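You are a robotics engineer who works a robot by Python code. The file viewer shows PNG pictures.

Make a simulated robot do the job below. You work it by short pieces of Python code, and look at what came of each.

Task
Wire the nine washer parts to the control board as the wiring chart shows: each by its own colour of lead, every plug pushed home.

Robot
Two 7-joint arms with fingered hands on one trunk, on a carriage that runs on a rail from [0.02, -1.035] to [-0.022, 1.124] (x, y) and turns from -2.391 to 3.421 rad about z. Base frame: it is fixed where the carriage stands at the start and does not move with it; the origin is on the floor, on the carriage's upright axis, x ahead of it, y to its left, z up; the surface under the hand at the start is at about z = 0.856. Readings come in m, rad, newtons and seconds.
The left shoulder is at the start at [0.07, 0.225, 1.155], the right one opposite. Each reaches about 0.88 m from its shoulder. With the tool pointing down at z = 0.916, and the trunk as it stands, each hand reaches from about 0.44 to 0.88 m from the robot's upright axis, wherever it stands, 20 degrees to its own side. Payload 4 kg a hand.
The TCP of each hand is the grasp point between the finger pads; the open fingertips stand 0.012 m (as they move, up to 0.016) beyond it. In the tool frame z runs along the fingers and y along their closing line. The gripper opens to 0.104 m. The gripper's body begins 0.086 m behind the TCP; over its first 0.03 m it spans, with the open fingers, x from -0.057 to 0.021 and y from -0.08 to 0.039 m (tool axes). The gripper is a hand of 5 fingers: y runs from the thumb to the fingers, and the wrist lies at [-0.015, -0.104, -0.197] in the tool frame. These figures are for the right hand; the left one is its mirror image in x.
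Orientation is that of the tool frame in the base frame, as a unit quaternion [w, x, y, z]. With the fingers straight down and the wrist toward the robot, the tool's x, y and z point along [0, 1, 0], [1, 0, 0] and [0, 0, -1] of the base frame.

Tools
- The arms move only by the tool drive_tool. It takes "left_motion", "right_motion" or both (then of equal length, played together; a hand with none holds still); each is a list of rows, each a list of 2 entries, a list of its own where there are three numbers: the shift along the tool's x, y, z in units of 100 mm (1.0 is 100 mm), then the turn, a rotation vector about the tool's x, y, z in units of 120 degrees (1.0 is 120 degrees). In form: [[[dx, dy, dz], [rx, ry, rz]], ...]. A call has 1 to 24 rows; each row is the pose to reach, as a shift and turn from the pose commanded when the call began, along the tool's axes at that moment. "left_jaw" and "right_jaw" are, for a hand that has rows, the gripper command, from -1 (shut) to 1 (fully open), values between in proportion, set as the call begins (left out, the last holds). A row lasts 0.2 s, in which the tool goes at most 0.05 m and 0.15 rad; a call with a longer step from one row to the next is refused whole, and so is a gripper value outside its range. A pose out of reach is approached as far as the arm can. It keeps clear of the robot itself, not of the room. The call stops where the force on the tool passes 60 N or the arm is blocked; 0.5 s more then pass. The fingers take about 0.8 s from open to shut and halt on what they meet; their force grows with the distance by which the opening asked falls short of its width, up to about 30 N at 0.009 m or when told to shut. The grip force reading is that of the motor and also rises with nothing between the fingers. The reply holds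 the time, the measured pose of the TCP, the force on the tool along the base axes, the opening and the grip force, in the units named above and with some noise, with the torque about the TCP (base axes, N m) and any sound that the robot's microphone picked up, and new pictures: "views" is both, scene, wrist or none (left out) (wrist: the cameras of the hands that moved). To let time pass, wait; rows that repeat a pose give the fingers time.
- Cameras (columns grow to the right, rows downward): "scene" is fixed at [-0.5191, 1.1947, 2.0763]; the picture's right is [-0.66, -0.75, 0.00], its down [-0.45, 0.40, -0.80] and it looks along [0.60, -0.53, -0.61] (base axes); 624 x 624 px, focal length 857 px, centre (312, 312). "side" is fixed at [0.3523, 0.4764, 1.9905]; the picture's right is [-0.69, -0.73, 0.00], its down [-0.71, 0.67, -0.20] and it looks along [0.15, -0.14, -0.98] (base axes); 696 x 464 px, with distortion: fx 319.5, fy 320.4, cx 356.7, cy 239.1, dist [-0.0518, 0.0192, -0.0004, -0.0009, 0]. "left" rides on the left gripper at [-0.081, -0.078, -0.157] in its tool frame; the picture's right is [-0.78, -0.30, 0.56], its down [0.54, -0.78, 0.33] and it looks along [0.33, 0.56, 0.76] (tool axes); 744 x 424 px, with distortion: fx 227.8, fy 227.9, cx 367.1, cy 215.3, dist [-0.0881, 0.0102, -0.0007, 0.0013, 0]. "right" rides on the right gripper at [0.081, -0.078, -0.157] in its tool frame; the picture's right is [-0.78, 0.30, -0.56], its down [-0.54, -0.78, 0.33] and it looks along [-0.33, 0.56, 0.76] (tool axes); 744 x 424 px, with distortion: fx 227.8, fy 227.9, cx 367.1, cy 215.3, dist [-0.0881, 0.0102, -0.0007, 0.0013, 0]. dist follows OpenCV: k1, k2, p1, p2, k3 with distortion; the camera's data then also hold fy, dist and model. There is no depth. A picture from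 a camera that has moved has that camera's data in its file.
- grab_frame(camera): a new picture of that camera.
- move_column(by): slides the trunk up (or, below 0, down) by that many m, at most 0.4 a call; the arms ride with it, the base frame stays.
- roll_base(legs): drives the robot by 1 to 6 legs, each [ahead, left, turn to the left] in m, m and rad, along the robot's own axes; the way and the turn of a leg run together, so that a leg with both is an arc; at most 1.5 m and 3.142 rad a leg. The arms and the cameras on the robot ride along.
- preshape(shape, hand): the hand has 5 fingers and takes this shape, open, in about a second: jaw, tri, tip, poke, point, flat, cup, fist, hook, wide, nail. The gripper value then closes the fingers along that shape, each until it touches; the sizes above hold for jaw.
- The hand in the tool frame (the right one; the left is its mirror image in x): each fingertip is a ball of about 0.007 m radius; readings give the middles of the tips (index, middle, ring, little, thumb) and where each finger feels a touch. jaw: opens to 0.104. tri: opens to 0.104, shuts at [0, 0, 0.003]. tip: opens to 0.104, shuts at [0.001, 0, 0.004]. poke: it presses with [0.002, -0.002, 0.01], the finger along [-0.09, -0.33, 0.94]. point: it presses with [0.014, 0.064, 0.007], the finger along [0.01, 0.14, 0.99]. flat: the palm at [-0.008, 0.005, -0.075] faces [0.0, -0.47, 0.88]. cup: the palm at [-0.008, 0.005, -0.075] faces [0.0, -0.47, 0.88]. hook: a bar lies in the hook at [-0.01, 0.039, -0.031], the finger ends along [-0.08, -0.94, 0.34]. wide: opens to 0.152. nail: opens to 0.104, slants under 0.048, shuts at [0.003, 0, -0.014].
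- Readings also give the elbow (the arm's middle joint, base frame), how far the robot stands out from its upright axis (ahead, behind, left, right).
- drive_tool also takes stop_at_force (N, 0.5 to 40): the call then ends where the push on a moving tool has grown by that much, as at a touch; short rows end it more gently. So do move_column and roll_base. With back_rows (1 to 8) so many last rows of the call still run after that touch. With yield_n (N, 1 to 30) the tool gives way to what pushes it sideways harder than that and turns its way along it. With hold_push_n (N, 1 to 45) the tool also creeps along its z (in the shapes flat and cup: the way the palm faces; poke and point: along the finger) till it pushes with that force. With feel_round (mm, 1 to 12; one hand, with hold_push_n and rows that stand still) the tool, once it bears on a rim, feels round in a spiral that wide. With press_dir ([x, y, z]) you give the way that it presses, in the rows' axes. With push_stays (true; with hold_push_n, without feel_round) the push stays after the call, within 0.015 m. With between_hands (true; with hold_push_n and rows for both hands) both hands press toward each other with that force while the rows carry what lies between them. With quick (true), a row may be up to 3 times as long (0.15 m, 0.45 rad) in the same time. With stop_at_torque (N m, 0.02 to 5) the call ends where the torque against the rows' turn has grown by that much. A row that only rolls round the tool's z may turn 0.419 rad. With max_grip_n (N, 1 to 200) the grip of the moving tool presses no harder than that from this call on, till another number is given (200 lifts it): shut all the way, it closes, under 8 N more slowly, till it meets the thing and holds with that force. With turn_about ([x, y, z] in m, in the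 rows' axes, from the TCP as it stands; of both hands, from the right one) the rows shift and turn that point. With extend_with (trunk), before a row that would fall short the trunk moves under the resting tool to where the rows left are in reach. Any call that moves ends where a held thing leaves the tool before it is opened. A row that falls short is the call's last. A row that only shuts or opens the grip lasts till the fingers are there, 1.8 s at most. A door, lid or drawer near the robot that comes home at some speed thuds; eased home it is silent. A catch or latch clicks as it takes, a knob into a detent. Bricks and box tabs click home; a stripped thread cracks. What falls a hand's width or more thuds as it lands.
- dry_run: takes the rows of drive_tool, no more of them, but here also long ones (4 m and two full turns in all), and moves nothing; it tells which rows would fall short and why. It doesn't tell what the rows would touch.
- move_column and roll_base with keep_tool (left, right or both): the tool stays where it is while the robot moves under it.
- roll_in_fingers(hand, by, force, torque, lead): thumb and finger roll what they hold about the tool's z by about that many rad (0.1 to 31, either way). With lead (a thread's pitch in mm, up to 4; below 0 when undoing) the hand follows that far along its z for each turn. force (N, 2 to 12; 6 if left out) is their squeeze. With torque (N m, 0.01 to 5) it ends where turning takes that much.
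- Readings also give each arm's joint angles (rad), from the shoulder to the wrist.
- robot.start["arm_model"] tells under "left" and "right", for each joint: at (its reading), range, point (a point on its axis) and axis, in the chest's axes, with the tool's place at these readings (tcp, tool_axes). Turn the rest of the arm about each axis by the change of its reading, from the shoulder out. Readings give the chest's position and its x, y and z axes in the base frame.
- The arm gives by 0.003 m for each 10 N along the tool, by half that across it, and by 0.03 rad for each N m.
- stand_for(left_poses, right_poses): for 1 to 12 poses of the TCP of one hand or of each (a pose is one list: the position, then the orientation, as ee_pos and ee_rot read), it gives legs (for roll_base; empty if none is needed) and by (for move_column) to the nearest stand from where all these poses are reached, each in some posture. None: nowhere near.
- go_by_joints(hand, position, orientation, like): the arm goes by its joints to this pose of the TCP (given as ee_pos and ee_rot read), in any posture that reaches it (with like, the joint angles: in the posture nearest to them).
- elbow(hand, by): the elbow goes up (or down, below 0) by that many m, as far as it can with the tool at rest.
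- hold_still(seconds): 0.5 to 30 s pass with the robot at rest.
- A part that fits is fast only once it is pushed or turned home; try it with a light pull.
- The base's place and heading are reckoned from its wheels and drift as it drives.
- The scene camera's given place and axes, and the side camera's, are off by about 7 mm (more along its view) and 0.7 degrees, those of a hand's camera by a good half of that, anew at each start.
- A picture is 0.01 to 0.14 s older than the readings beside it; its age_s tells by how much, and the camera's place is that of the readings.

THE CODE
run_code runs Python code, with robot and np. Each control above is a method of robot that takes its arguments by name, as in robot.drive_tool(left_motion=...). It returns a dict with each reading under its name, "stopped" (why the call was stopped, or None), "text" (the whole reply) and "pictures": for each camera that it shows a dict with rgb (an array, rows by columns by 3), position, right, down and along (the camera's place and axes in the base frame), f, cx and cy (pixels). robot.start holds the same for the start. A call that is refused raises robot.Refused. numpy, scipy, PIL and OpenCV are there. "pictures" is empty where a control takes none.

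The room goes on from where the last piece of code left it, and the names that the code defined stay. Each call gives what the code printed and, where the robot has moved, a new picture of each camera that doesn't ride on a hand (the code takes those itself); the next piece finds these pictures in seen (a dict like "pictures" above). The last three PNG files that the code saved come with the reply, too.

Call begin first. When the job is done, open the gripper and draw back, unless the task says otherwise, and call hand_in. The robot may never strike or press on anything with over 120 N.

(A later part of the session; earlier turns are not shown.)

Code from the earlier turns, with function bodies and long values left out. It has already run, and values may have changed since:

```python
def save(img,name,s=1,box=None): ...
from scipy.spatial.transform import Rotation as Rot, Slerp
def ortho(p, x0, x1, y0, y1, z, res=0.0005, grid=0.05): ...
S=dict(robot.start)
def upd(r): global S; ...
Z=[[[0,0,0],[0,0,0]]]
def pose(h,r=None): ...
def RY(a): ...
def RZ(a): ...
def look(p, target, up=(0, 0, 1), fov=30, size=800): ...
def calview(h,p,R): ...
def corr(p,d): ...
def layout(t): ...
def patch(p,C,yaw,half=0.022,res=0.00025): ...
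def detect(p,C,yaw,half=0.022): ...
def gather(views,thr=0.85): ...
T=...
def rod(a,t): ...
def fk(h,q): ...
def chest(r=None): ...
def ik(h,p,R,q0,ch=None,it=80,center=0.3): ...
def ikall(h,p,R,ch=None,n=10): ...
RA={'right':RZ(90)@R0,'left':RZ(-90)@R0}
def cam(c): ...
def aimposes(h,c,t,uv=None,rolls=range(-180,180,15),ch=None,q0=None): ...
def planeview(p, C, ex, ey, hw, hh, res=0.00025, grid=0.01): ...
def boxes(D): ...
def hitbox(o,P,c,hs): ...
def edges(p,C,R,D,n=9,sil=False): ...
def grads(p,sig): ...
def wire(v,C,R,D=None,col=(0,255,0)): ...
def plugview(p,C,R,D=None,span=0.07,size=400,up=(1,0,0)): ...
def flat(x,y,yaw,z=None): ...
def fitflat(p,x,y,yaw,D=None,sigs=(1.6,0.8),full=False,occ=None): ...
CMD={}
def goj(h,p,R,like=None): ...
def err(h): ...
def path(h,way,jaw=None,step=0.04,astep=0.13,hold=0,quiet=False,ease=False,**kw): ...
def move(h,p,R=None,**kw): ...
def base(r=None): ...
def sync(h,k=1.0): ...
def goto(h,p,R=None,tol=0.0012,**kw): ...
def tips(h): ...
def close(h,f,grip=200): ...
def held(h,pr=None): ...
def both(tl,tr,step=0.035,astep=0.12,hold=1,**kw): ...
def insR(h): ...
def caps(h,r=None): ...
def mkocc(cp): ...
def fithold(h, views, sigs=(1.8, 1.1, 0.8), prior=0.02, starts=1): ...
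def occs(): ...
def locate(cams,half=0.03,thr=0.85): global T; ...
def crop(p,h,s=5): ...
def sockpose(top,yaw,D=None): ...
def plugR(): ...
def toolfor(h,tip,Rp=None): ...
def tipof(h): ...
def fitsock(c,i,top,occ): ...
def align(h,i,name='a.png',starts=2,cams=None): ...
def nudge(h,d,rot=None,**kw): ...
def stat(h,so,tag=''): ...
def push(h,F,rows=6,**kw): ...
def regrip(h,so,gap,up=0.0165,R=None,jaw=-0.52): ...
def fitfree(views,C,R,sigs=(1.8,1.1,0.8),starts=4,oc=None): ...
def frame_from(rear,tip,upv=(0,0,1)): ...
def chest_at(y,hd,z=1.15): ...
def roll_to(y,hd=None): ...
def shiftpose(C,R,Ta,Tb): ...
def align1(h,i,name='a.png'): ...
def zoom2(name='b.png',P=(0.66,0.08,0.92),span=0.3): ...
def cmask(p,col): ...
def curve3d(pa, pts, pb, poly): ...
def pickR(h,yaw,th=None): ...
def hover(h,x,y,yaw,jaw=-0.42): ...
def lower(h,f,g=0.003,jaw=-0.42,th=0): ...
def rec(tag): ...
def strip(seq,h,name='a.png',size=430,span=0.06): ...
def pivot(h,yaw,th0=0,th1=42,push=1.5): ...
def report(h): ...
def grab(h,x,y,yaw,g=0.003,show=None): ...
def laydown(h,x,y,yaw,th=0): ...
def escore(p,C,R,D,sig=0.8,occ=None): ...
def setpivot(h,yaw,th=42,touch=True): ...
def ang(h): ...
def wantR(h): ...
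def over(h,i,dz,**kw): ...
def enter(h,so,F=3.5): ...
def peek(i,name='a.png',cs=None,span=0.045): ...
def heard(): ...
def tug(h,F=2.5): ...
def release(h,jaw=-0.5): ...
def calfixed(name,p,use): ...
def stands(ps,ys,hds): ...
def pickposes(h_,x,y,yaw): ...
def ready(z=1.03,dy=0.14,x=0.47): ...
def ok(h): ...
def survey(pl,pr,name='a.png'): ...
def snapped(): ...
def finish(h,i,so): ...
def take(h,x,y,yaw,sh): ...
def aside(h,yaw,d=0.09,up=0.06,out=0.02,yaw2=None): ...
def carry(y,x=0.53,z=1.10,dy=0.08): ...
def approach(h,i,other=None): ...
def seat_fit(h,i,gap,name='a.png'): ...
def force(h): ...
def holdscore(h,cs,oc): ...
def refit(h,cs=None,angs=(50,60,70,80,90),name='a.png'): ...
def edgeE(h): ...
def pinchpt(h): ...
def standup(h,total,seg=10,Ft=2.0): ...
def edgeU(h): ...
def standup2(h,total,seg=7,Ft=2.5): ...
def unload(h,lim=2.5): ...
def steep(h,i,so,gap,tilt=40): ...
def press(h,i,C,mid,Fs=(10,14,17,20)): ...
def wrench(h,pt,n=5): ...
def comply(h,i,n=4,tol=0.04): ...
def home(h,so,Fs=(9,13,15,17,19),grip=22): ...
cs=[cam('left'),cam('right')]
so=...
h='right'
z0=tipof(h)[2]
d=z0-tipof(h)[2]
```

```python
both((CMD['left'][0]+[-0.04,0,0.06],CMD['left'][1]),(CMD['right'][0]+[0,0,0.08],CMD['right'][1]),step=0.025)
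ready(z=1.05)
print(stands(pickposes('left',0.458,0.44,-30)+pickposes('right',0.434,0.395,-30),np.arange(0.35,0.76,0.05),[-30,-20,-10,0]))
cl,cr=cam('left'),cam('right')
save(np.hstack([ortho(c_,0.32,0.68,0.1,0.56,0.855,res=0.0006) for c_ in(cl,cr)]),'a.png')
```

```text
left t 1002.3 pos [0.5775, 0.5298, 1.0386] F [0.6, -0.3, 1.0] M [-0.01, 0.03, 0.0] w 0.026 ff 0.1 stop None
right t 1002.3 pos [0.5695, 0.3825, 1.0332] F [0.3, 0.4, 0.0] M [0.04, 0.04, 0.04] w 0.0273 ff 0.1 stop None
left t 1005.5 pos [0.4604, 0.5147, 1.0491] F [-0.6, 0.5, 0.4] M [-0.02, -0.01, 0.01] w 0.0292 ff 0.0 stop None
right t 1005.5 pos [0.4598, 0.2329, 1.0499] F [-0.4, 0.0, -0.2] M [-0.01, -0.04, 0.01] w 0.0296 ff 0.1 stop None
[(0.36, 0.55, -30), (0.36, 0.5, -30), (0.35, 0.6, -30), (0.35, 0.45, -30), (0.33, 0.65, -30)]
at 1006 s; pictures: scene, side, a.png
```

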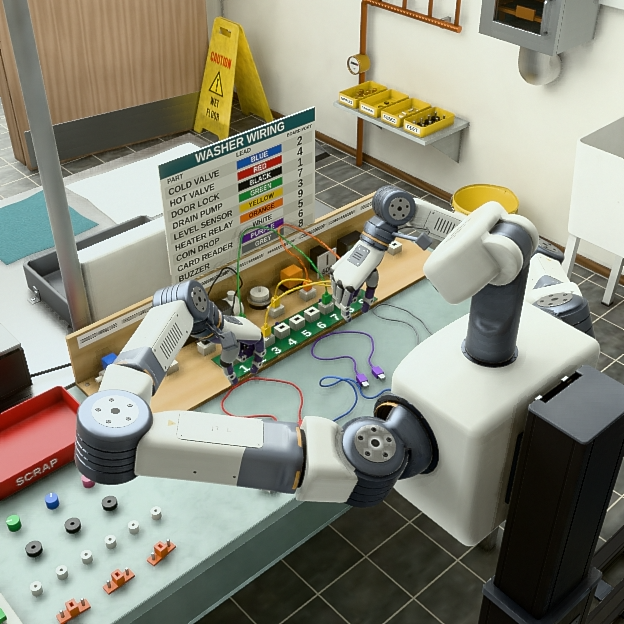

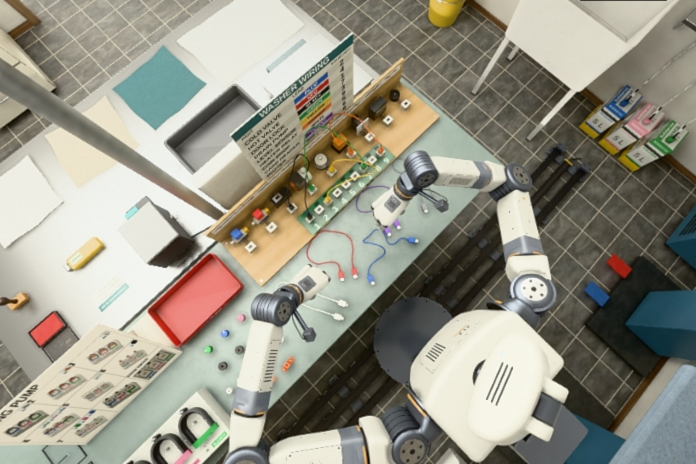

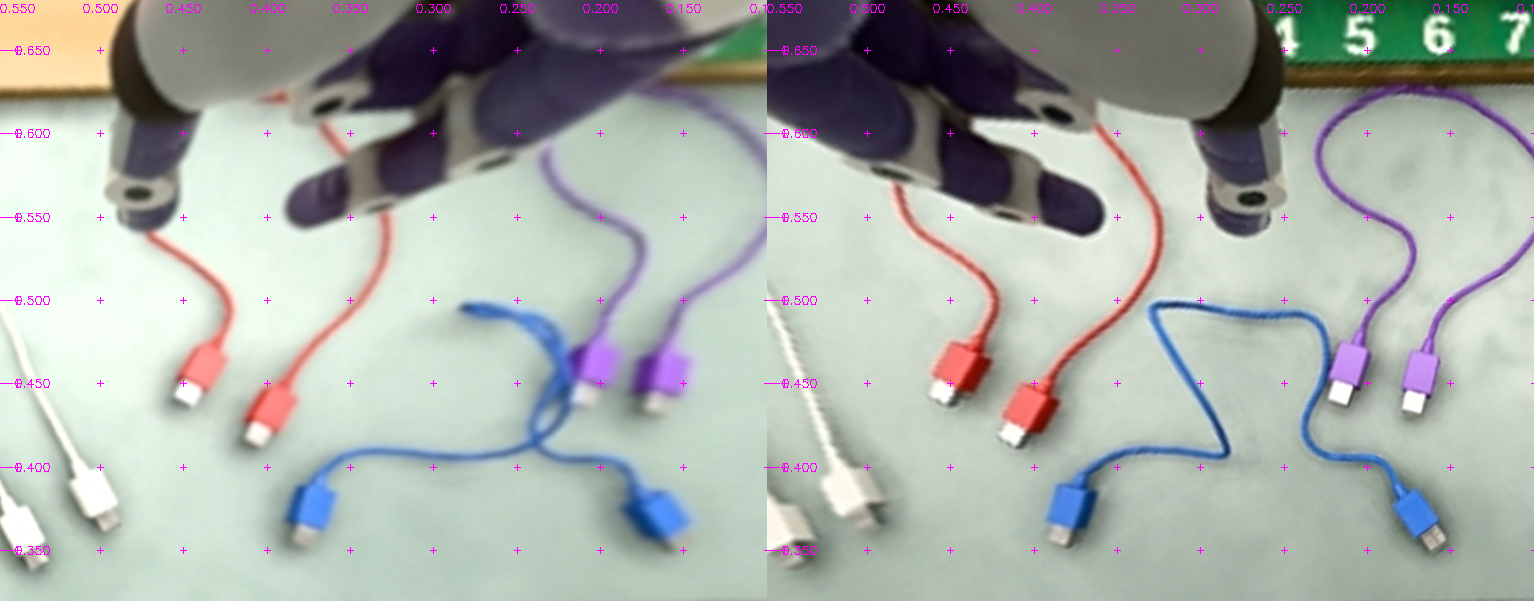

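```python
roll_to(0.55,-26); ready(z=1.0,dy=0.11,x=0.46)
sh=[]; sh2=[]; f2=None
f=take('left',0.460,0.441,-30,sh)
if f is not None and aside('left',f[2],d=0.085,out=0.03,yaw2=-22):
    f2=take('right',0.436,0.400,-32,sh2)
save(np.vstack([np.hstack(sh),np.hstack(sh2)]) if len(sh2)==len(sh) else np.hstack(sh+sh2),'a.png'); ok('left')
```

```text
base [-0.013  0.551 -0.462] None
left t 1010.2 pos [0.4477, 0.4443, 0.9998] F [0.1, 0.1, 0.9] M [0.01, 0.0, -0.01] w 0.0292 ff 0.0 stop None
right t 1010.2 pos [0.3496, 0.2456, 1.0018] F [-0.1, 0.2, -0.1] M [-0.01, 0.02, 0.0] w 0.0296 ff 0.1 stop None
fit [  0.4597   0.4399 -30.3656   2.413 ]
lowered: xy err [ 0.3 -0.2] z 0.8628 None
closed 0.014 6.2 [[-0.0002, 0.0096, 0.004], None, None, None, [0.0001, -0.0088, 0.0036]]
left held 0.014 6.2 [[-0.0002, 0.0096, 0.004], None, None, None, [0.0001, -0.0088, 0.0036]]
pivoted, z 0.8627 [[-0.0015, 0.0086, 0.0045], None, None, None, [-0.0004, -0.009, 0.0031]]
left moved mm [-2.5 -0.3  2.6] deg [ 1.9 -5.8  3.1] score 3.96
left angle to tool z 60.5 contacts in plug frame [[-2.0, 9.0, -1.3], [-2.4, -8.4, -0.1]] ff 10.5
left held 0.0119 10.5 [[-0.0002, 0.0084, 0.0033], None, None, None, [-0.0009, -0.009, 0.0032]]
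left held 0.0128 10.8 [[-0.0012, 0.009, 0.0039], None, None, None, [-0.0011, -0.0094, 0.0031]]
fit [  0.4355   0.3977 -31.082    2.7506]
lowered: xy err [-1.1 -0.9] z 0.8632 [[0.0035, 0.0242, 0.0122], None, None, None, None]
closed 0.0129 6.2 [[0.0011, 0.008, 0.0052], None, None, None, [-0.0002, -0.0108, 0.0039]]
right held 0.0129 6.2 [[0.0011, 0.008, 0.0052], None, None, None, [-0.0002, -0.0108, 0.0039]]
pivoted, z 0.8604 [[0.0017, 0.0077, 0.0032], None, None, None, [-0.0002, -0.011, 0.0045]]
right moved mm [-0.8  0.1  1.1] deg [3.5 0.7 3.3] score 3.94
right angle to tool z 54.2 contacts in plug frame [[-3.2, -9.7, -0.2], [-4.6, 8.9, 0.6]] ff 9.9
right held 0.0068 9.9 [[0.0006, 0.0081, 0.0051], None, None, None, [-0.0003, -0.0103, 0.0021]]
left held 0.0118 9.9 [[0.0004, 0.009, 0.0039], None, None, None, [-0.0009, -0.0083, 0.0035]]
at 1040 s; pictures: scene, side, a.png
```

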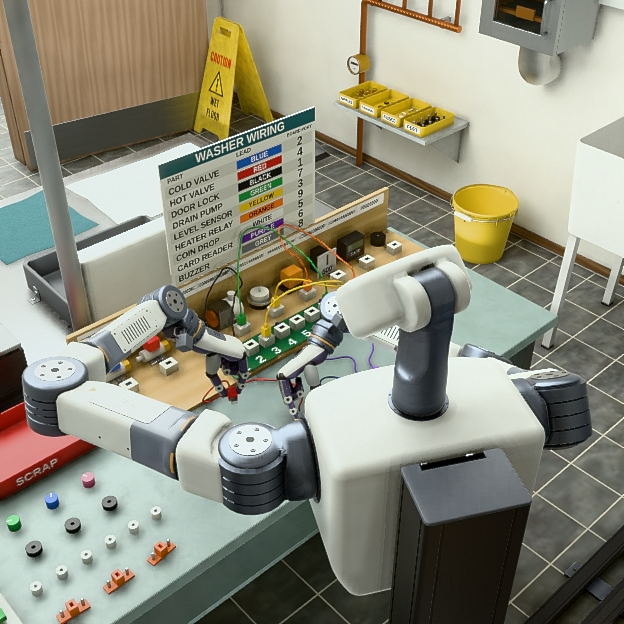

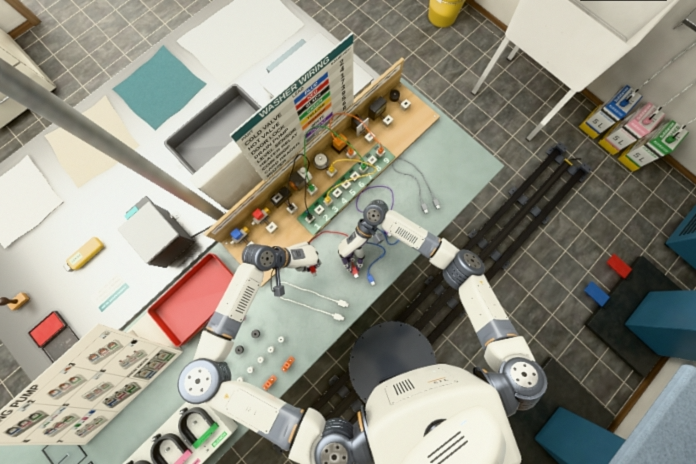

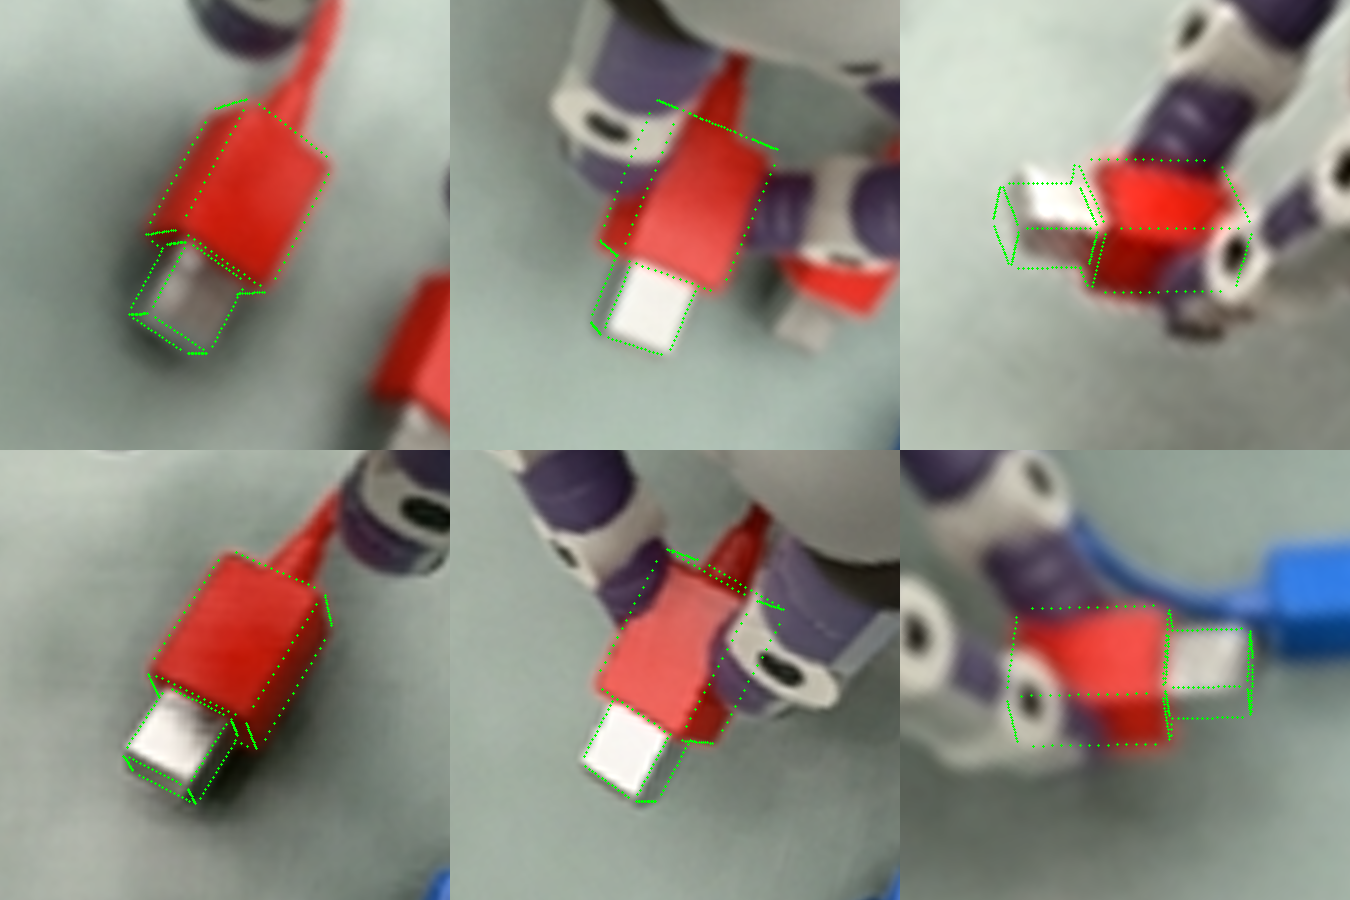

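```python
def firm(n=13): upd(robot.drive_tool(left_motion=Z*2,right_motion=Z*2,left_jaw=-1,right_jaw=-1,max_grip_n=n))
def carry(y,x=0.52,z=1.11,dy=0.11,tilt=66):
    b=base(); Q=RZ(np.degrees(b[2])); o=np.array([b[0],b[1],0])
    both((o+Q@[x,dy,z],Q@RY(-tilt)@RA['left']),(o+Q@[x,-dy,z],Q@RY(-tilt)@RA['right']),step=0.025,astep=0.11)
    if not(ok('left') and ok('right')): return False
    roll_to(base()[1],0); roll_to(y,0); return ok('left') and ok('right')
def survey(pl,pr,tilt=62,name='a.png'):
    both((pl,RY(-tilt)@RA['left']),(pr,RY(-tilt)@RA['right']),step=0.025,astep=0.08)
    cs=[cam('left'),cam('right')]; locate(cs); oc=occs(); ims=[]
    for h in('left','right'):
        if not ok(h): continue
        refit(h,cs,angs=(58,68,82),name='t.png')
        ims.append(np.hstack([plugview(c_,*held(h),size=400,up=(0,0,1)) for c_ in cs]))
    if ims: save(np.vstack(ims),name)
firm(12)
h='right'; move(h,CMD[h][0]+RZ(-30)@[0.02,0,0.06],pickR(h,-28,10),step=0.012,quiet=True); ok(h)
b=base(); Q=RZ(np.degrees(b[2])); o=np.array([b[0],b[1],0])
both((o+Q@[0.50,0.16,1.05],pickR('left',-22,-15)),(o+Q@[0.48,-0.02,1.05],pickR('right',-28,-15)),step=0.018,astep=0.09)
if carry(0.38):
    survey([0.62,0.49,1.03],[0.575,0.29,1.04])
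    zoom2('b.png',(0.70,0.35,0.98),0.5)
```

```text
right held 0.0068 12.4 [[0.0009, 0.0077, 0.004], None, None, None, [0.0006, -0.01, 0.0032]]
left t 1044.4 pos [0.506, 0.4715, 1.0498] F [0.3, -0.7, -0.5] M [-0.04, 0.01, -0.01] w 0.0118 ff 12.5 stop None
right t 1044.4 pos [0.4089, 0.3194, 1.0505] F [0.2, 0.4, 0.0] M [-0.02, 0.01, -0.01] w 0.0068 ff 11.6 stop None
   > left_touch: [[-0.0004, 0.0097, 0.0042], -, -, -, [-0.0014, -0.0078, 0.0024]]
   > right_touch: [[0.0006, 0.0074, 0.0039], -, -, -, [0.0005, -0.0102, 0.0033]]
left t 1047.3 pos [0.5027, 0.4165, 1.1088] F [0.5, -0.5, 0.3] M [-0.03, -0.02, 0.02] w 0.0124 ff 11.6 stop None
right t 1047.3 pos [0.4019, 0.2204, 1.1103] F [0.0, -0.7, -0.4] M [-0.01, 0.0, 0.0] w 0.0068 ff 12.3 stop None
   > left_touch: [[-0.0015, 0.0086, 0.0042], -, -, -, [-0.0004, -0.0083, 0.004]]
   > right_touch: [[0.0011, 0.0085, 0.0045], -, -, -, [0.0022, -0.0093, 0.0025]]
left held 0.0124 11.6 [[-0.0015, 0.0086, 0.0042], None, None, None, [-0.0004, -0.0083, 0.004]]
right held 0.0068 12.3 [[0.0011, 0.0085, 0.0045], None, None, None, [0.0022, -0.0093, 0.0025]]
base [-0.0114  0.5519 -0.003 ] None
   > left_touch: [[-0.0013, 0.0089, 0.0044], -, -, -, [-0.0014, -0.0083, 0.0033]]
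   > right_touch: [[0.0008, 0.0076, 0.0042], -, -, -, [0.0016, -0.0101, 0.0033]]
base [-0.0054  0.384   0.001 ] None
   > left_touch: [[-0.0011, 0.0091, 0.0038], -, -, -, [-0.0008, -0.0083, 0.0031]]
   > right_touch: [[0.0013, 0.007, 0.0043], -, -, -, [0.0011, -0.011, 0.0023]]
left held 0.0114 11.8 [[-0.001, 0.0083, 0.004], None, None, None, [-0.001, -0.0089, 0.0029]]
right held 0.0063 11.6 [[0.0009, 0.0066, 0.0045], None, None, None, [0.0007, -0.0108, 0.0027]]
left t 1054.7 pos [0.6184, 0.4929, 1.028] F [-0.1, -0.1, 0.2] M [0.0, 0.02, 0.0] w 0.012 ff 12.1 stop None
right t 1054.7 pos [0.5735, 0.2876, 1.0404] F [-0.4, -0.8, 0.5] M [0.0, 0.02, 0.0] w 0.0064 ff 12.3 stop None
   > left_touch: [[-0.0005, 0.0089, 0.0045], -, -, -, [-0.0009, -0.0087, 0.0024]]
   > right_touch: [[0.0004, 0.007, 0.0036], -, -, -, [0.001, -0.0105, 0.003]]
board [0.6849 0.2016 0.8894 0.025 ] [(0, [1, 9, 10], [-0.1, 0.4]), (1, [1, 3, 4, 5], [-0.5, -0.0])]
left held 0.012 12.1 [[-0.0005, 0.0089, 0.0045], None, None, None, [-0.0009, -0.0087, 0.0024]]
left moved mm [ 0.2 -0.4 -0.2] deg [ 0.8 -4.5  6.4] score 3.12
left moved mm [-0.4  0.1 -1.5] deg [-0.6 -0.7  2.4] score 3.63
left moved mm [-1.   0.3 -2.5] deg [-1.8 10.4  0.3] score 3.29
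left angle to tool z 68.6 contacts in plug frame [[-3.0, 8.8, 2.1], [-4.2, -8.8, 4.0]] ff 12.1
right held 0.0064 12.3 [[0.0004, 0.007, 0.0036], None, None, None, [0.001, -0.0105, 0.003]]
right moved mm [ 1.6 -0.1 -1.8] deg [ 2.5 -0.7  6. ] score 2.97
right moved mm [ 1.3  1.  -3.3] deg [ 3.3 -0.1  1.8] score 3.28
right moved mm [ 0.2  1.1 -4.4] deg [4.7 4.7 5.9] score 2.84
right angle to tool z 68.1 contacts in plug frame [[-5.7, -9.3, 4.9], [-4.9, 8.2, 4.7]] ff 12.3
at 1055 s; pictures: scene, side, t.png, a.png, b.png
```

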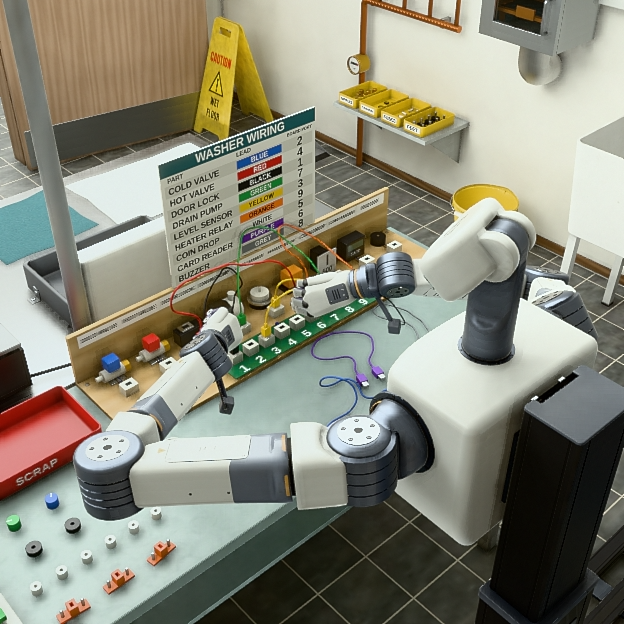

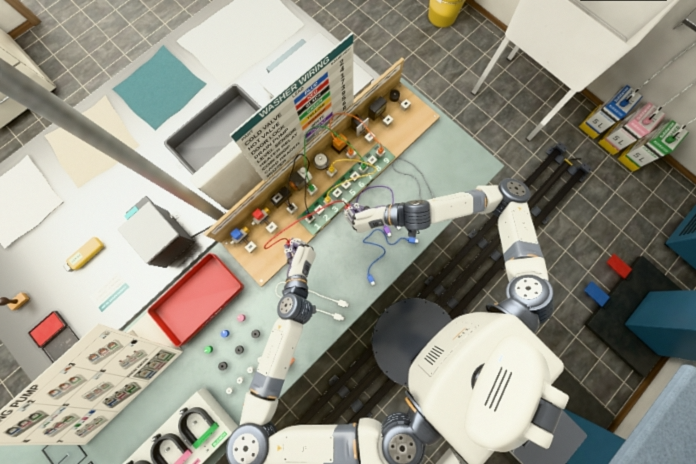

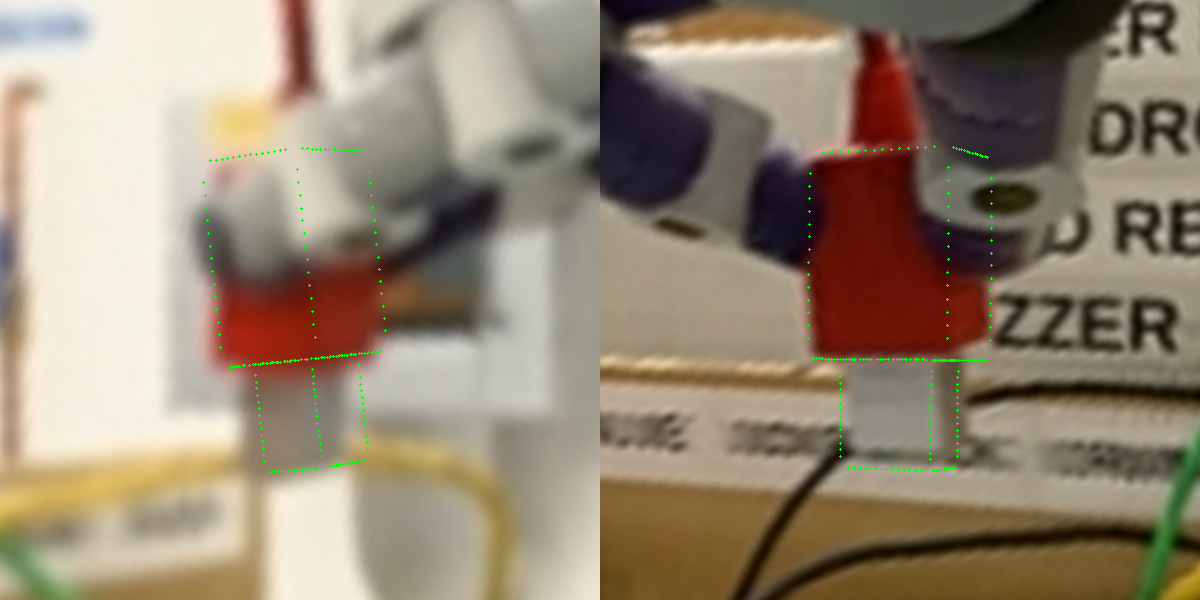

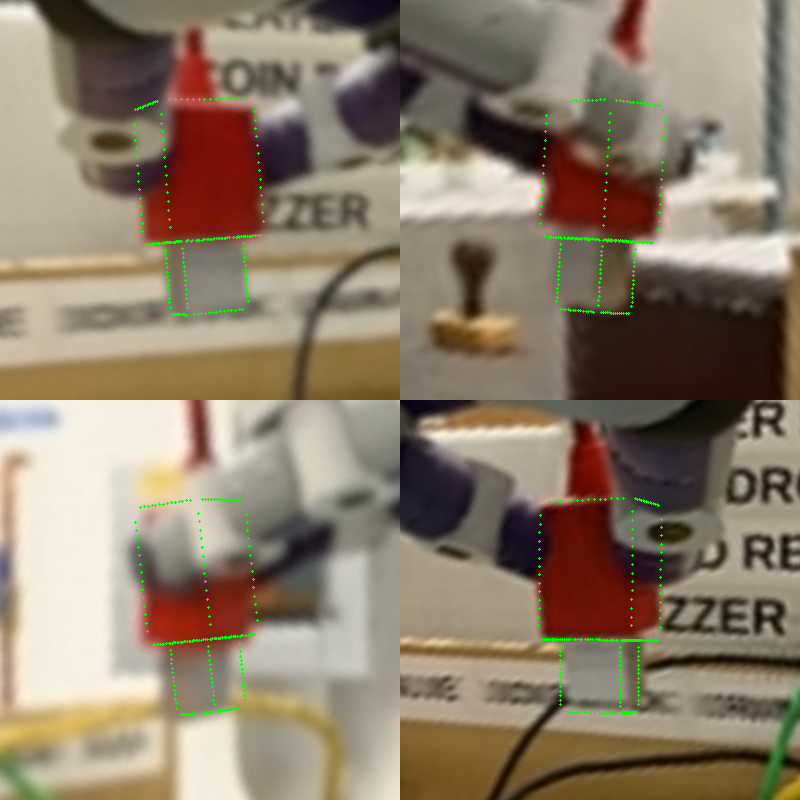

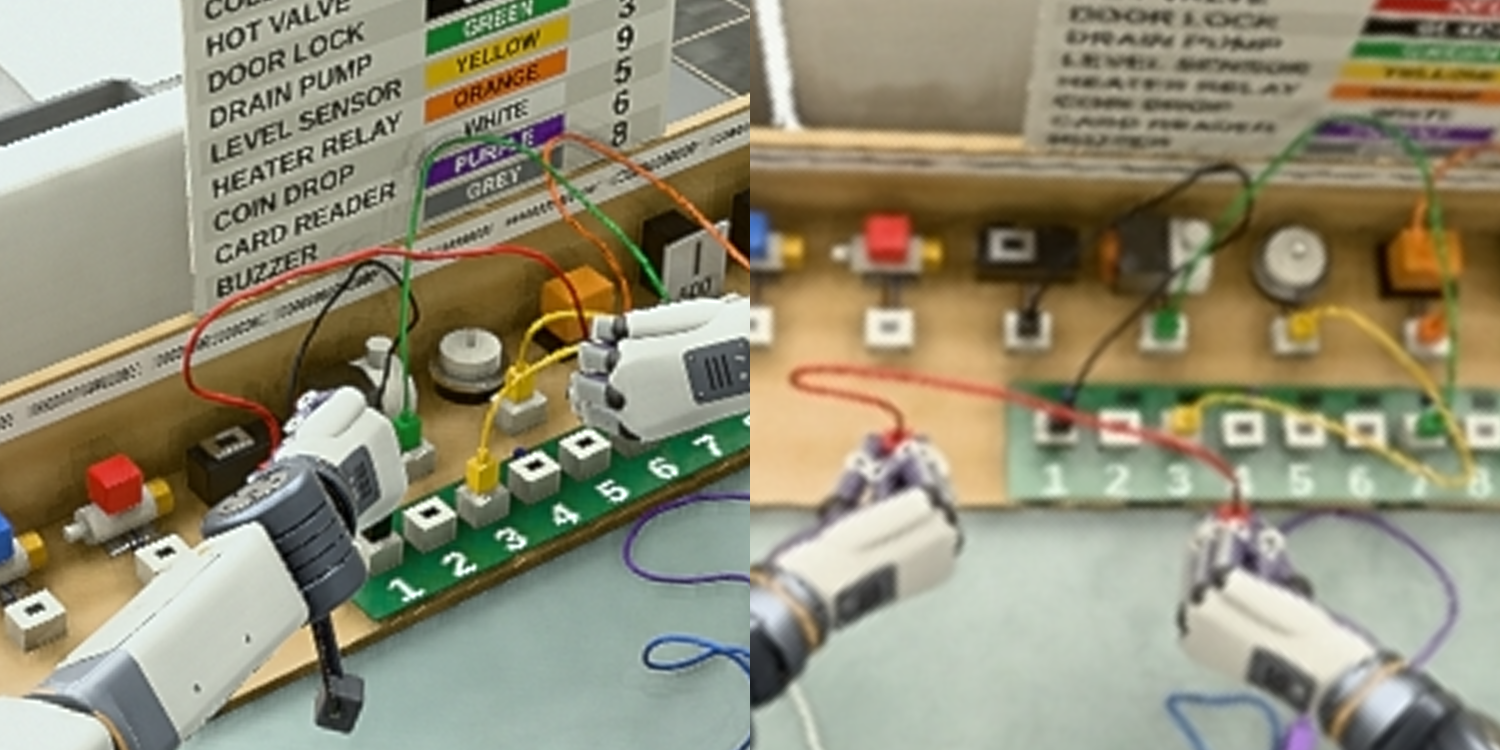

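```python
so=approach('left',10,[0.625,0.335,0.99]); ok('right')
```

```text
left t 1061.1 pos [0.7278, 0.5025, 0.9546] F [0.9, 0.5, -0.8] M [0.0, 0.02, 0.02] w 0.012 ff 11.5 stop None
right t 1061.1 pos [0.625, 0.3366, 0.9908] F [0.1, 0.7, -0.1] M [-0.02, 0.02, 0.02] w 0.0064 ff 12.1 stop None
   > left_touch: [[-0.001, 0.0091, 0.0037], -, -, -, [-0.0007, -0.0089, 0.0033]]
   > right_touch: [[0.0001, 0.008, 0.0035], -, -, -, [0.001, -0.0104, 0.0028]]
left held 0.0117 11.9 [[-0.0025, 0.0088, 0.004], None, None, None, [-0.0003, -0.009, 0.0032]]
socket seen off by [-0.9 -1.6]; socket seen off by [-1.3  1.1]; left moved mm [ 1.2 -2.4  1.1] deg [-4.1  0.4 -2.5] score 2.95
socket-layout [-0.3  1.4 -0.3] [1.4 0.7] tip-socket [-1.7  2.   6.2] rot [2.7 3.3 4. ]
left angle to tool z 68.4 contacts in plug frame [[-3.0, 10.7, 3.0], [-5.3, -7.0, 1.5]] ff 11.9
right held 0.0064 11.7 [[0.0013, 0.0085, 0.0035], None, None, None, [0.0014, -0.0102, 0.003]]
at 1065 s; pictures: scene, side, a.png
```

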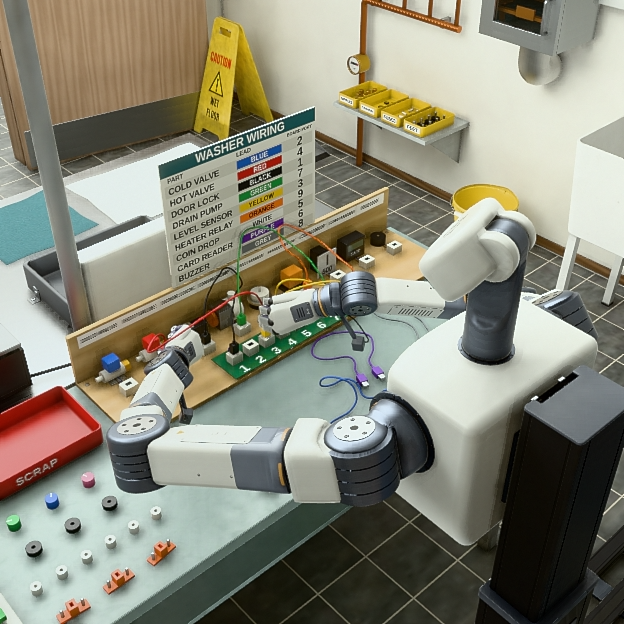

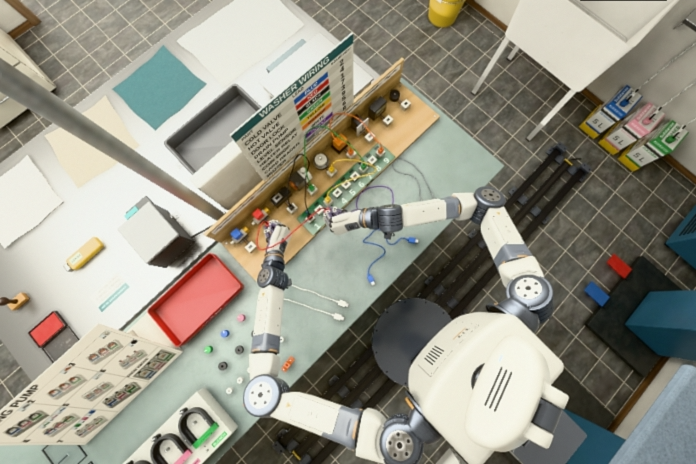

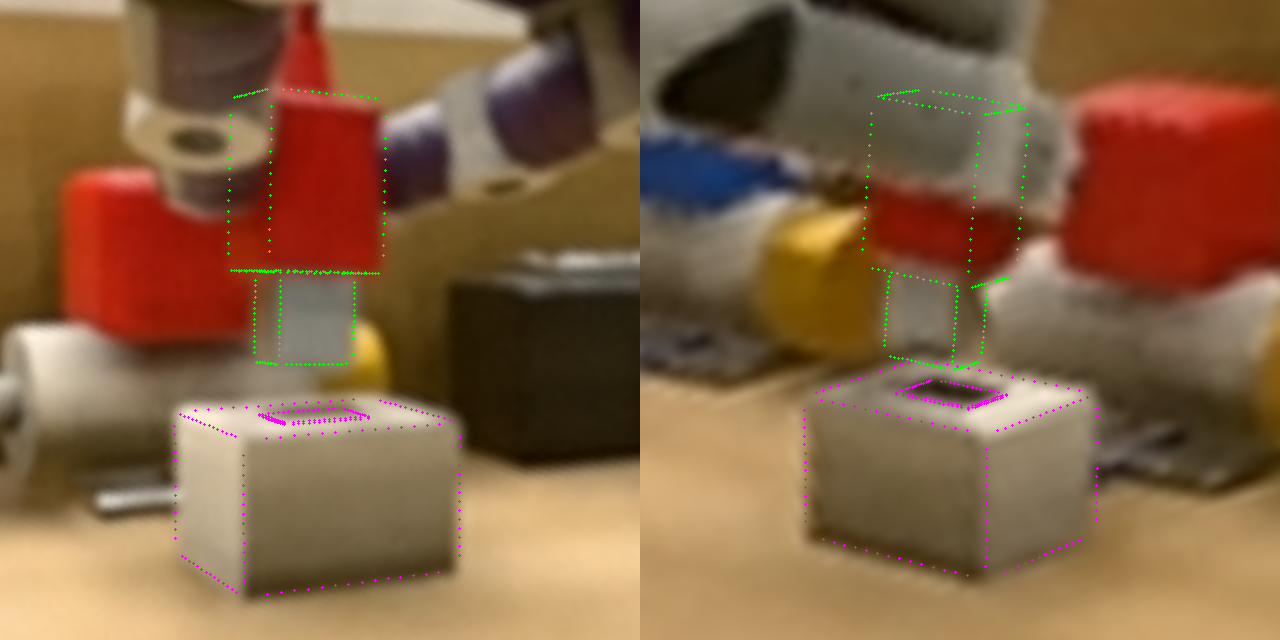

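```python
def square(h,k=0.8,ymax=0):
    C,R=held(h); rv=np.degrees(Rot.from_matrix(R@plugR().T).as_rotvec()); rot=-k*rv; rot[1]=np.clip(rot[1],-ymax,4)
    nudge(h,[0,0,0.0005],rot=rot,astep=0.05,hold=1); sync(h,0.5)
square('left'); print(finish('left',10,so)); ok('right')
```

```text
above tip-socket [1.3 0.8 0.6] F [-0.1, 0.6, -0.3] w 0.0117 ff 12.2 [[-0.0018, 0.009, 0.0039], None, None, None, [-0.0024, -0.009, 0.0026]] [] 
in tip-socket [-0.9  1.3 -3.2] F [-0.3, -0.5, 1.0] w 0.0116 ff 12.4 [[-0.0026, 0.009, 0.0042], None, None, None, [-0.0028, -0.0092, 0.003]] [] stopped in row 8 (left hand): the force on the tool changed by as much as was asked; the c
in by 3.2
9 tip-socket [-1.7 -0.2 -8. ] F [-0.29, 1.45, 4.44] w 0.0102 ff 21.8 [[0.0004, 0.0087, 0.0039], None, None, None, [-0.0008, -0.0093, 0.0035]] [] 
13 tip-socket [-0.6 -1.5 -9.5] F [-1.23, 1.56, 9.72] w 0.0102 ff 21.7 [[-0.0006, 0.0094, 0.0037], None, None, None, [0.0009, -0.008, 0.0025]] [] 
  F [-1.8  1.  12.8] M [-0.016 -0.048  0.073] twist -0.042 [[0.0001, 0.0097, 0.0042], None, None, None, [0.0018, -0.0078, 0.0035]]
  F [-0.5  2.2 12.3] M [-0.009 -0.015  0.013] twist -0.012 [[0.0, 0.0096, 0.0039], None, None, None, [0.0002, -0.0091, 0.0027]]
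15 tip-socket [ -1.7   2.  -14.6] F [-2.05, 3.02, 11.98] w 0.0103 ff 22.3 [[-0.0011, 0.0094, 0.004], None, None, None, [-0.0015, -0.008, 0.0032]] ['heard: snap'] 
seat tip-socket [ -1.7   1.7 -15. ] F [-1.87, 4.2, 12.73] w 0.0104 ff 21.8 [[-0.0003, 0.0095, 0.0039], None, None, None, [-0.0007, -0.0089, 0.0033]] [] 
home True
tug: force -3.59 rose mm 0.3 [] steps 4
holds True
True
right held 0.0072 12.2 [[0.0011, 0.0082, 0.0041], None, None, None, [0.0009, -0.0096, 0.0028]]
at 1088 s; pictures: scene, side, a.png
```

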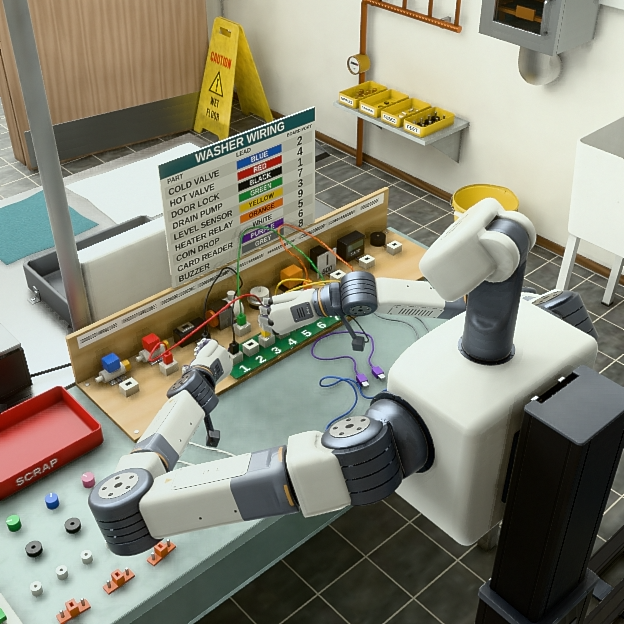

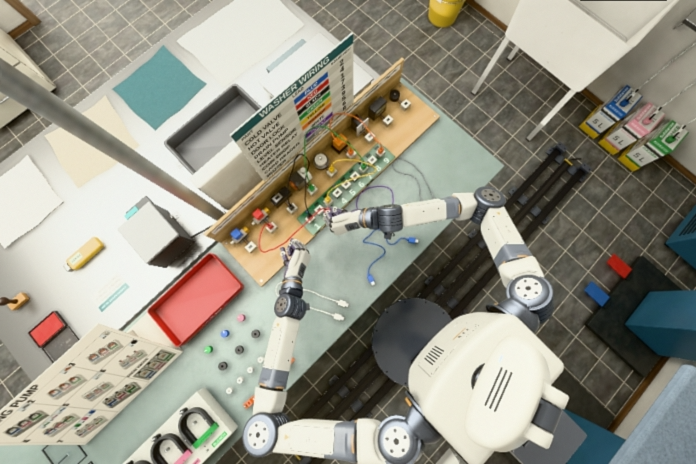

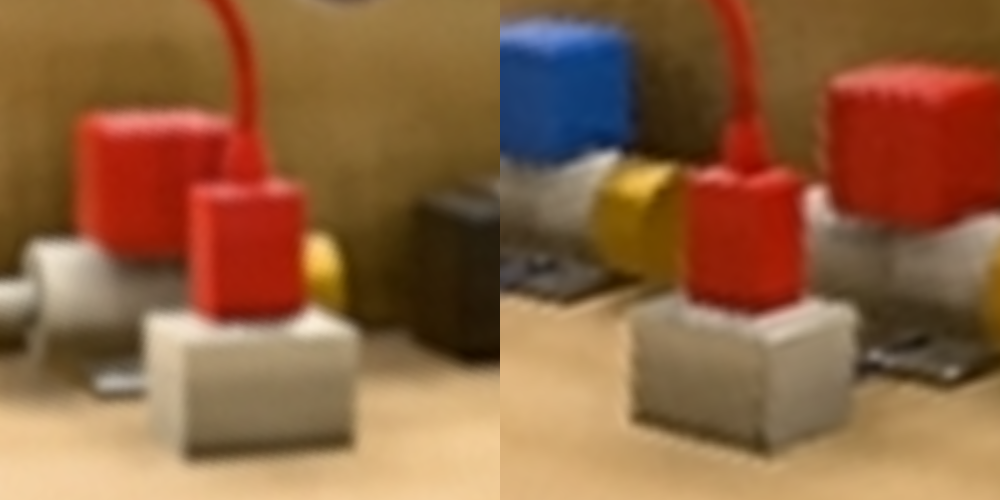

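```python
def approach_low(h,i,other):
    o='left' if h=='right' else 'right'; p,R=toolfor(h,layout(T)[i]+[0,0,0.016],wantR(h))
    tg={h:(p+[-0.105,0,0.06],R),o:(np.array(other)+[-0.02,0,0.02],insR(o))}
    both(tg['left'],tg['right'],step=0.02,astep=0.08,stop_at_force=8)
    tg={h:(p+[-0.09,0,0.014],R),o:(other,insR(o))}
    both(tg['left'],tg['right'],step=0.015,astep=0.08,stop_at_force=6)
    if S['stopped']: return None
    path(h,[(p+[-0.035,0,0.002],R),(p,R)],step=0.008,stop_at_force=4,quiet=True)
    if S['stopped']: print(S['stopped']); return None
    sync(h,0.5); over(h,i,0.007,step=0.008,stop_at_force=5)
    if not ok(h): return None
    so=align(h,i); report(h); return so
so=approach_low('right',3,[0.58,0.40,0.965])
zoom2('b.png',(0.70,0.3,0.97),0.5)
```

```text
left t 1094.5 pos [0.5619, 0.4005, 0.9867] F [0.5, 0.6, 1.5] M [0.0, 0.0, -0.01] w 0.0255 ff 0.2 stop None
right t 1094.5 pos [0.5714, 0.2496, 0.9988] F [-0.1, 0.5, -0.4] M [0.0, -0.03, -0.01] w 0.0072 ff 12.4 stop None
   > right_touch: [[0.0012, 0.0083, 0.0039], -, -, -, [0.0008, -0.01, 0.0022]]
left t 1097.0 pos [0.5794, 0.3988, 0.9634] F [0.6, 0.0, 0.9] M [0.0, 0.03, 0.01] w 0.0255 ff 0.0 stop None
right t 1097.0 pos [0.5878, 0.2484, 0.9526] F [-0.3, 0.7, 0.1] M [0.01, 0.01, 0.01] w 0.0069 ff 11.9 stop None
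   > right_touch: [[0.0018, 0.0085, 0.0041], -, -, -, [0.0008, -0.0107, 0.0034]]
right held 0.0063 11.5 [[0.0007, 0.0082, 0.0043], None, None, None, [0.001, -0.0098, 0.0023]]
socket seen off by [1.7 0.1]; socket seen off by [-1.8 -0.7]; right moved mm [-1.3  0.4  2.2] deg [-0.5  1.5  3.3] score 3.25
socket-layout [-3.1  0.3  0.3] [0.3 0.7] tip-socket [ 1.9 -2.4  7.9] rot [-3.8  1.6  0.8]
right angle to tool z 66.8 contacts in plug frame [[-4.7, -10.7, 2.0], [-3.6, 7.3, 3.1]] ff 11.5
at 1103 s; pictures: scene, side, a.png, b.png
```

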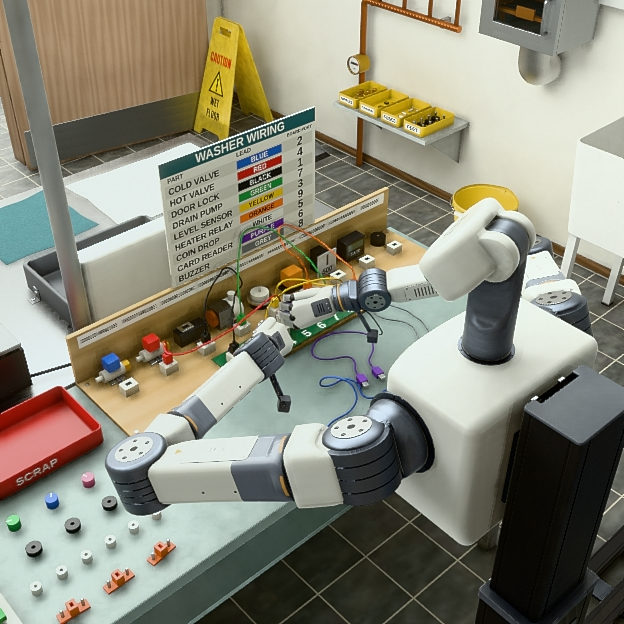

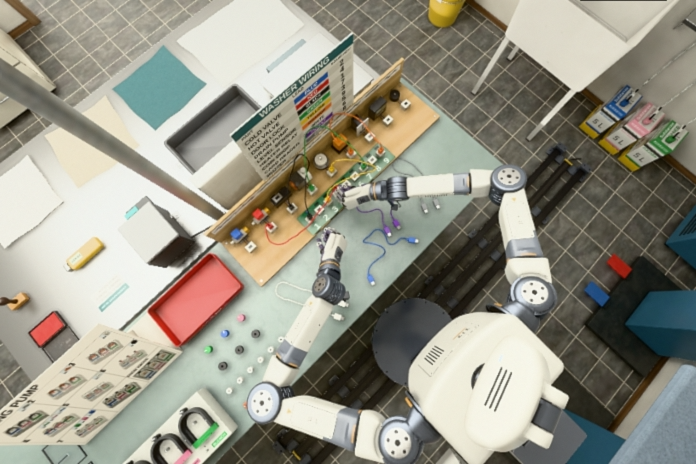

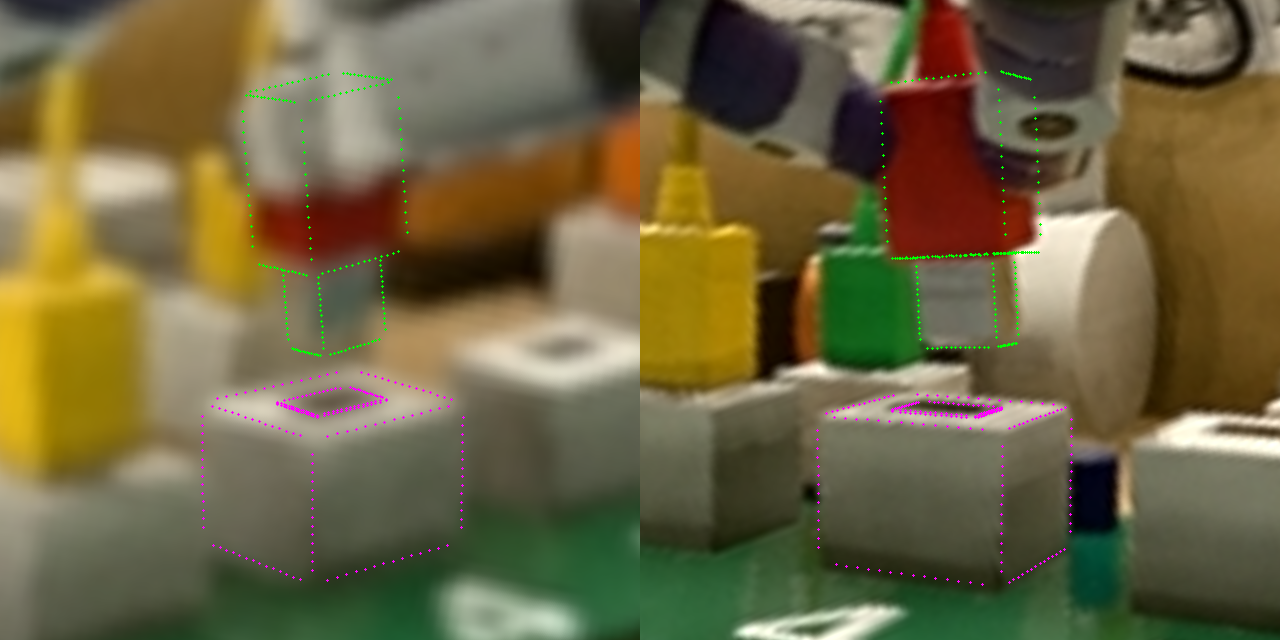

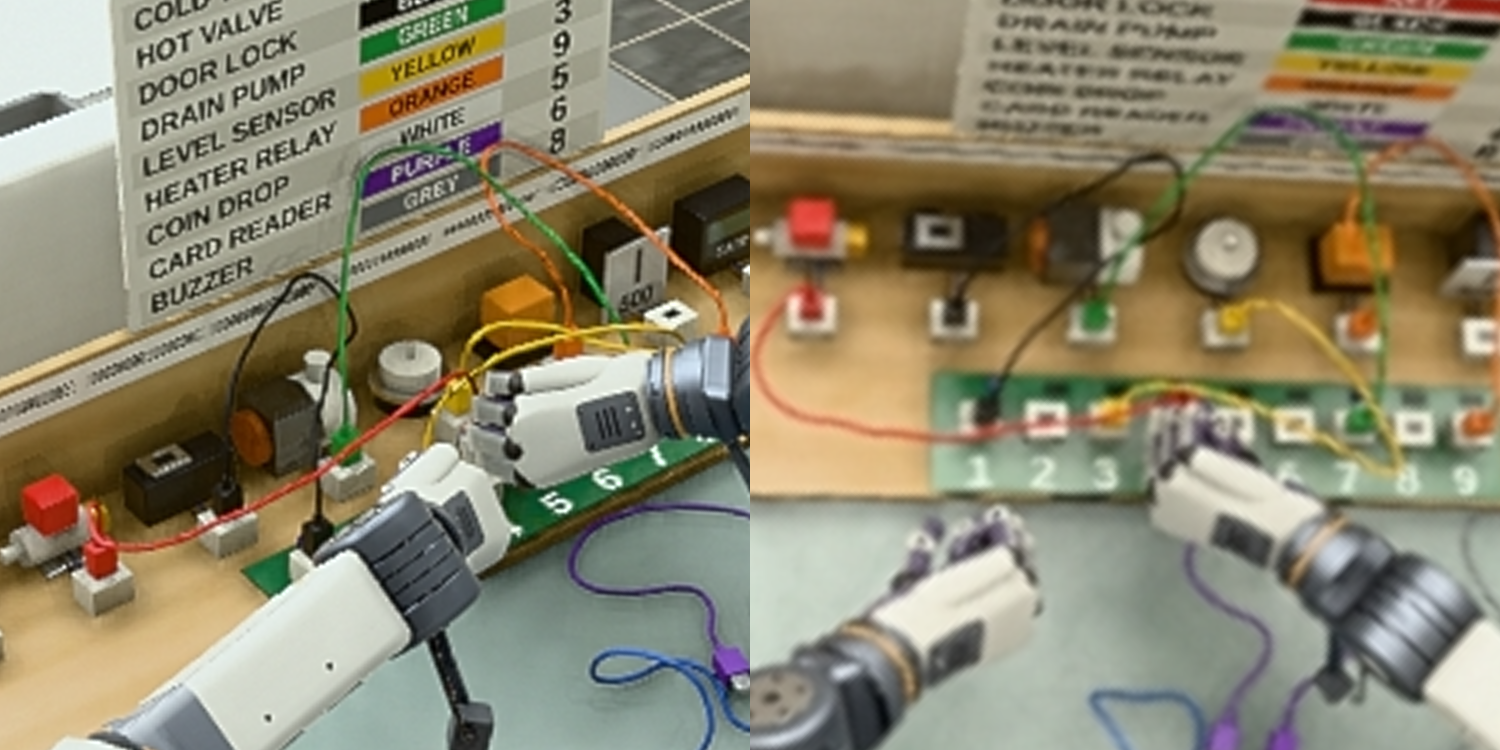

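```python
square('right'); print(finish('right',3,so))
zoom2('b.png',(0.70,0.35,0.97),0.55)
```

```text
above tip-socket [-0.3  0.4  3.1] F [-0.1, -0.8, 0.1] w 0.0063 ff 11.9 [[0.0018, 0.0079, 0.0037], None, None, None, [0.0016, -0.0101, 0.003]] [] 
in tip-socket [-1.1 -1.4 -3.4] F [-0.2, 0.1, 0.9] w 0.0061 ff 12.3 [[0.0018, 0.0082, 0.004], None, None, None, [0.0009, -0.0102, 0.0031]] [] stopped in row 8 (right hand): the force on the tool changed by as much as was asked; the 
in by 3.4
9 tip-socket [-1.   0.8 -7.6] F [-1.07, 0.01, 4.26] w 0.0041 ff 21.9 [[0.0014, 0.008, 0.0051], None, None, None, [0.0004, -0.0094, 0.0031]] [] 
13 tip-socket [-0.4  0.5 -9.6] F [-1.0, 0.6, 9.35] w 0.0041 ff 21.9 [[0.0008, 0.0075, 0.0047], None, None, None, [-0.001, -0.0087, 0.0022]] [] 
SNAP
seat tip-socket [  1.4  -0.1 -13.2] F [-0.38, -0.79, 10.62] w 0.0041 ff 22.1 [[0.0014, 0.0079, 0.0044], None, None, None, [0.0012, -0.0099, 0.0027]] [] 
home True
tug: force -4.13 rose mm 1.1 [] steps 5
holds True
True
at 1123 s; pictures: scene, side, a.png, b.png
```

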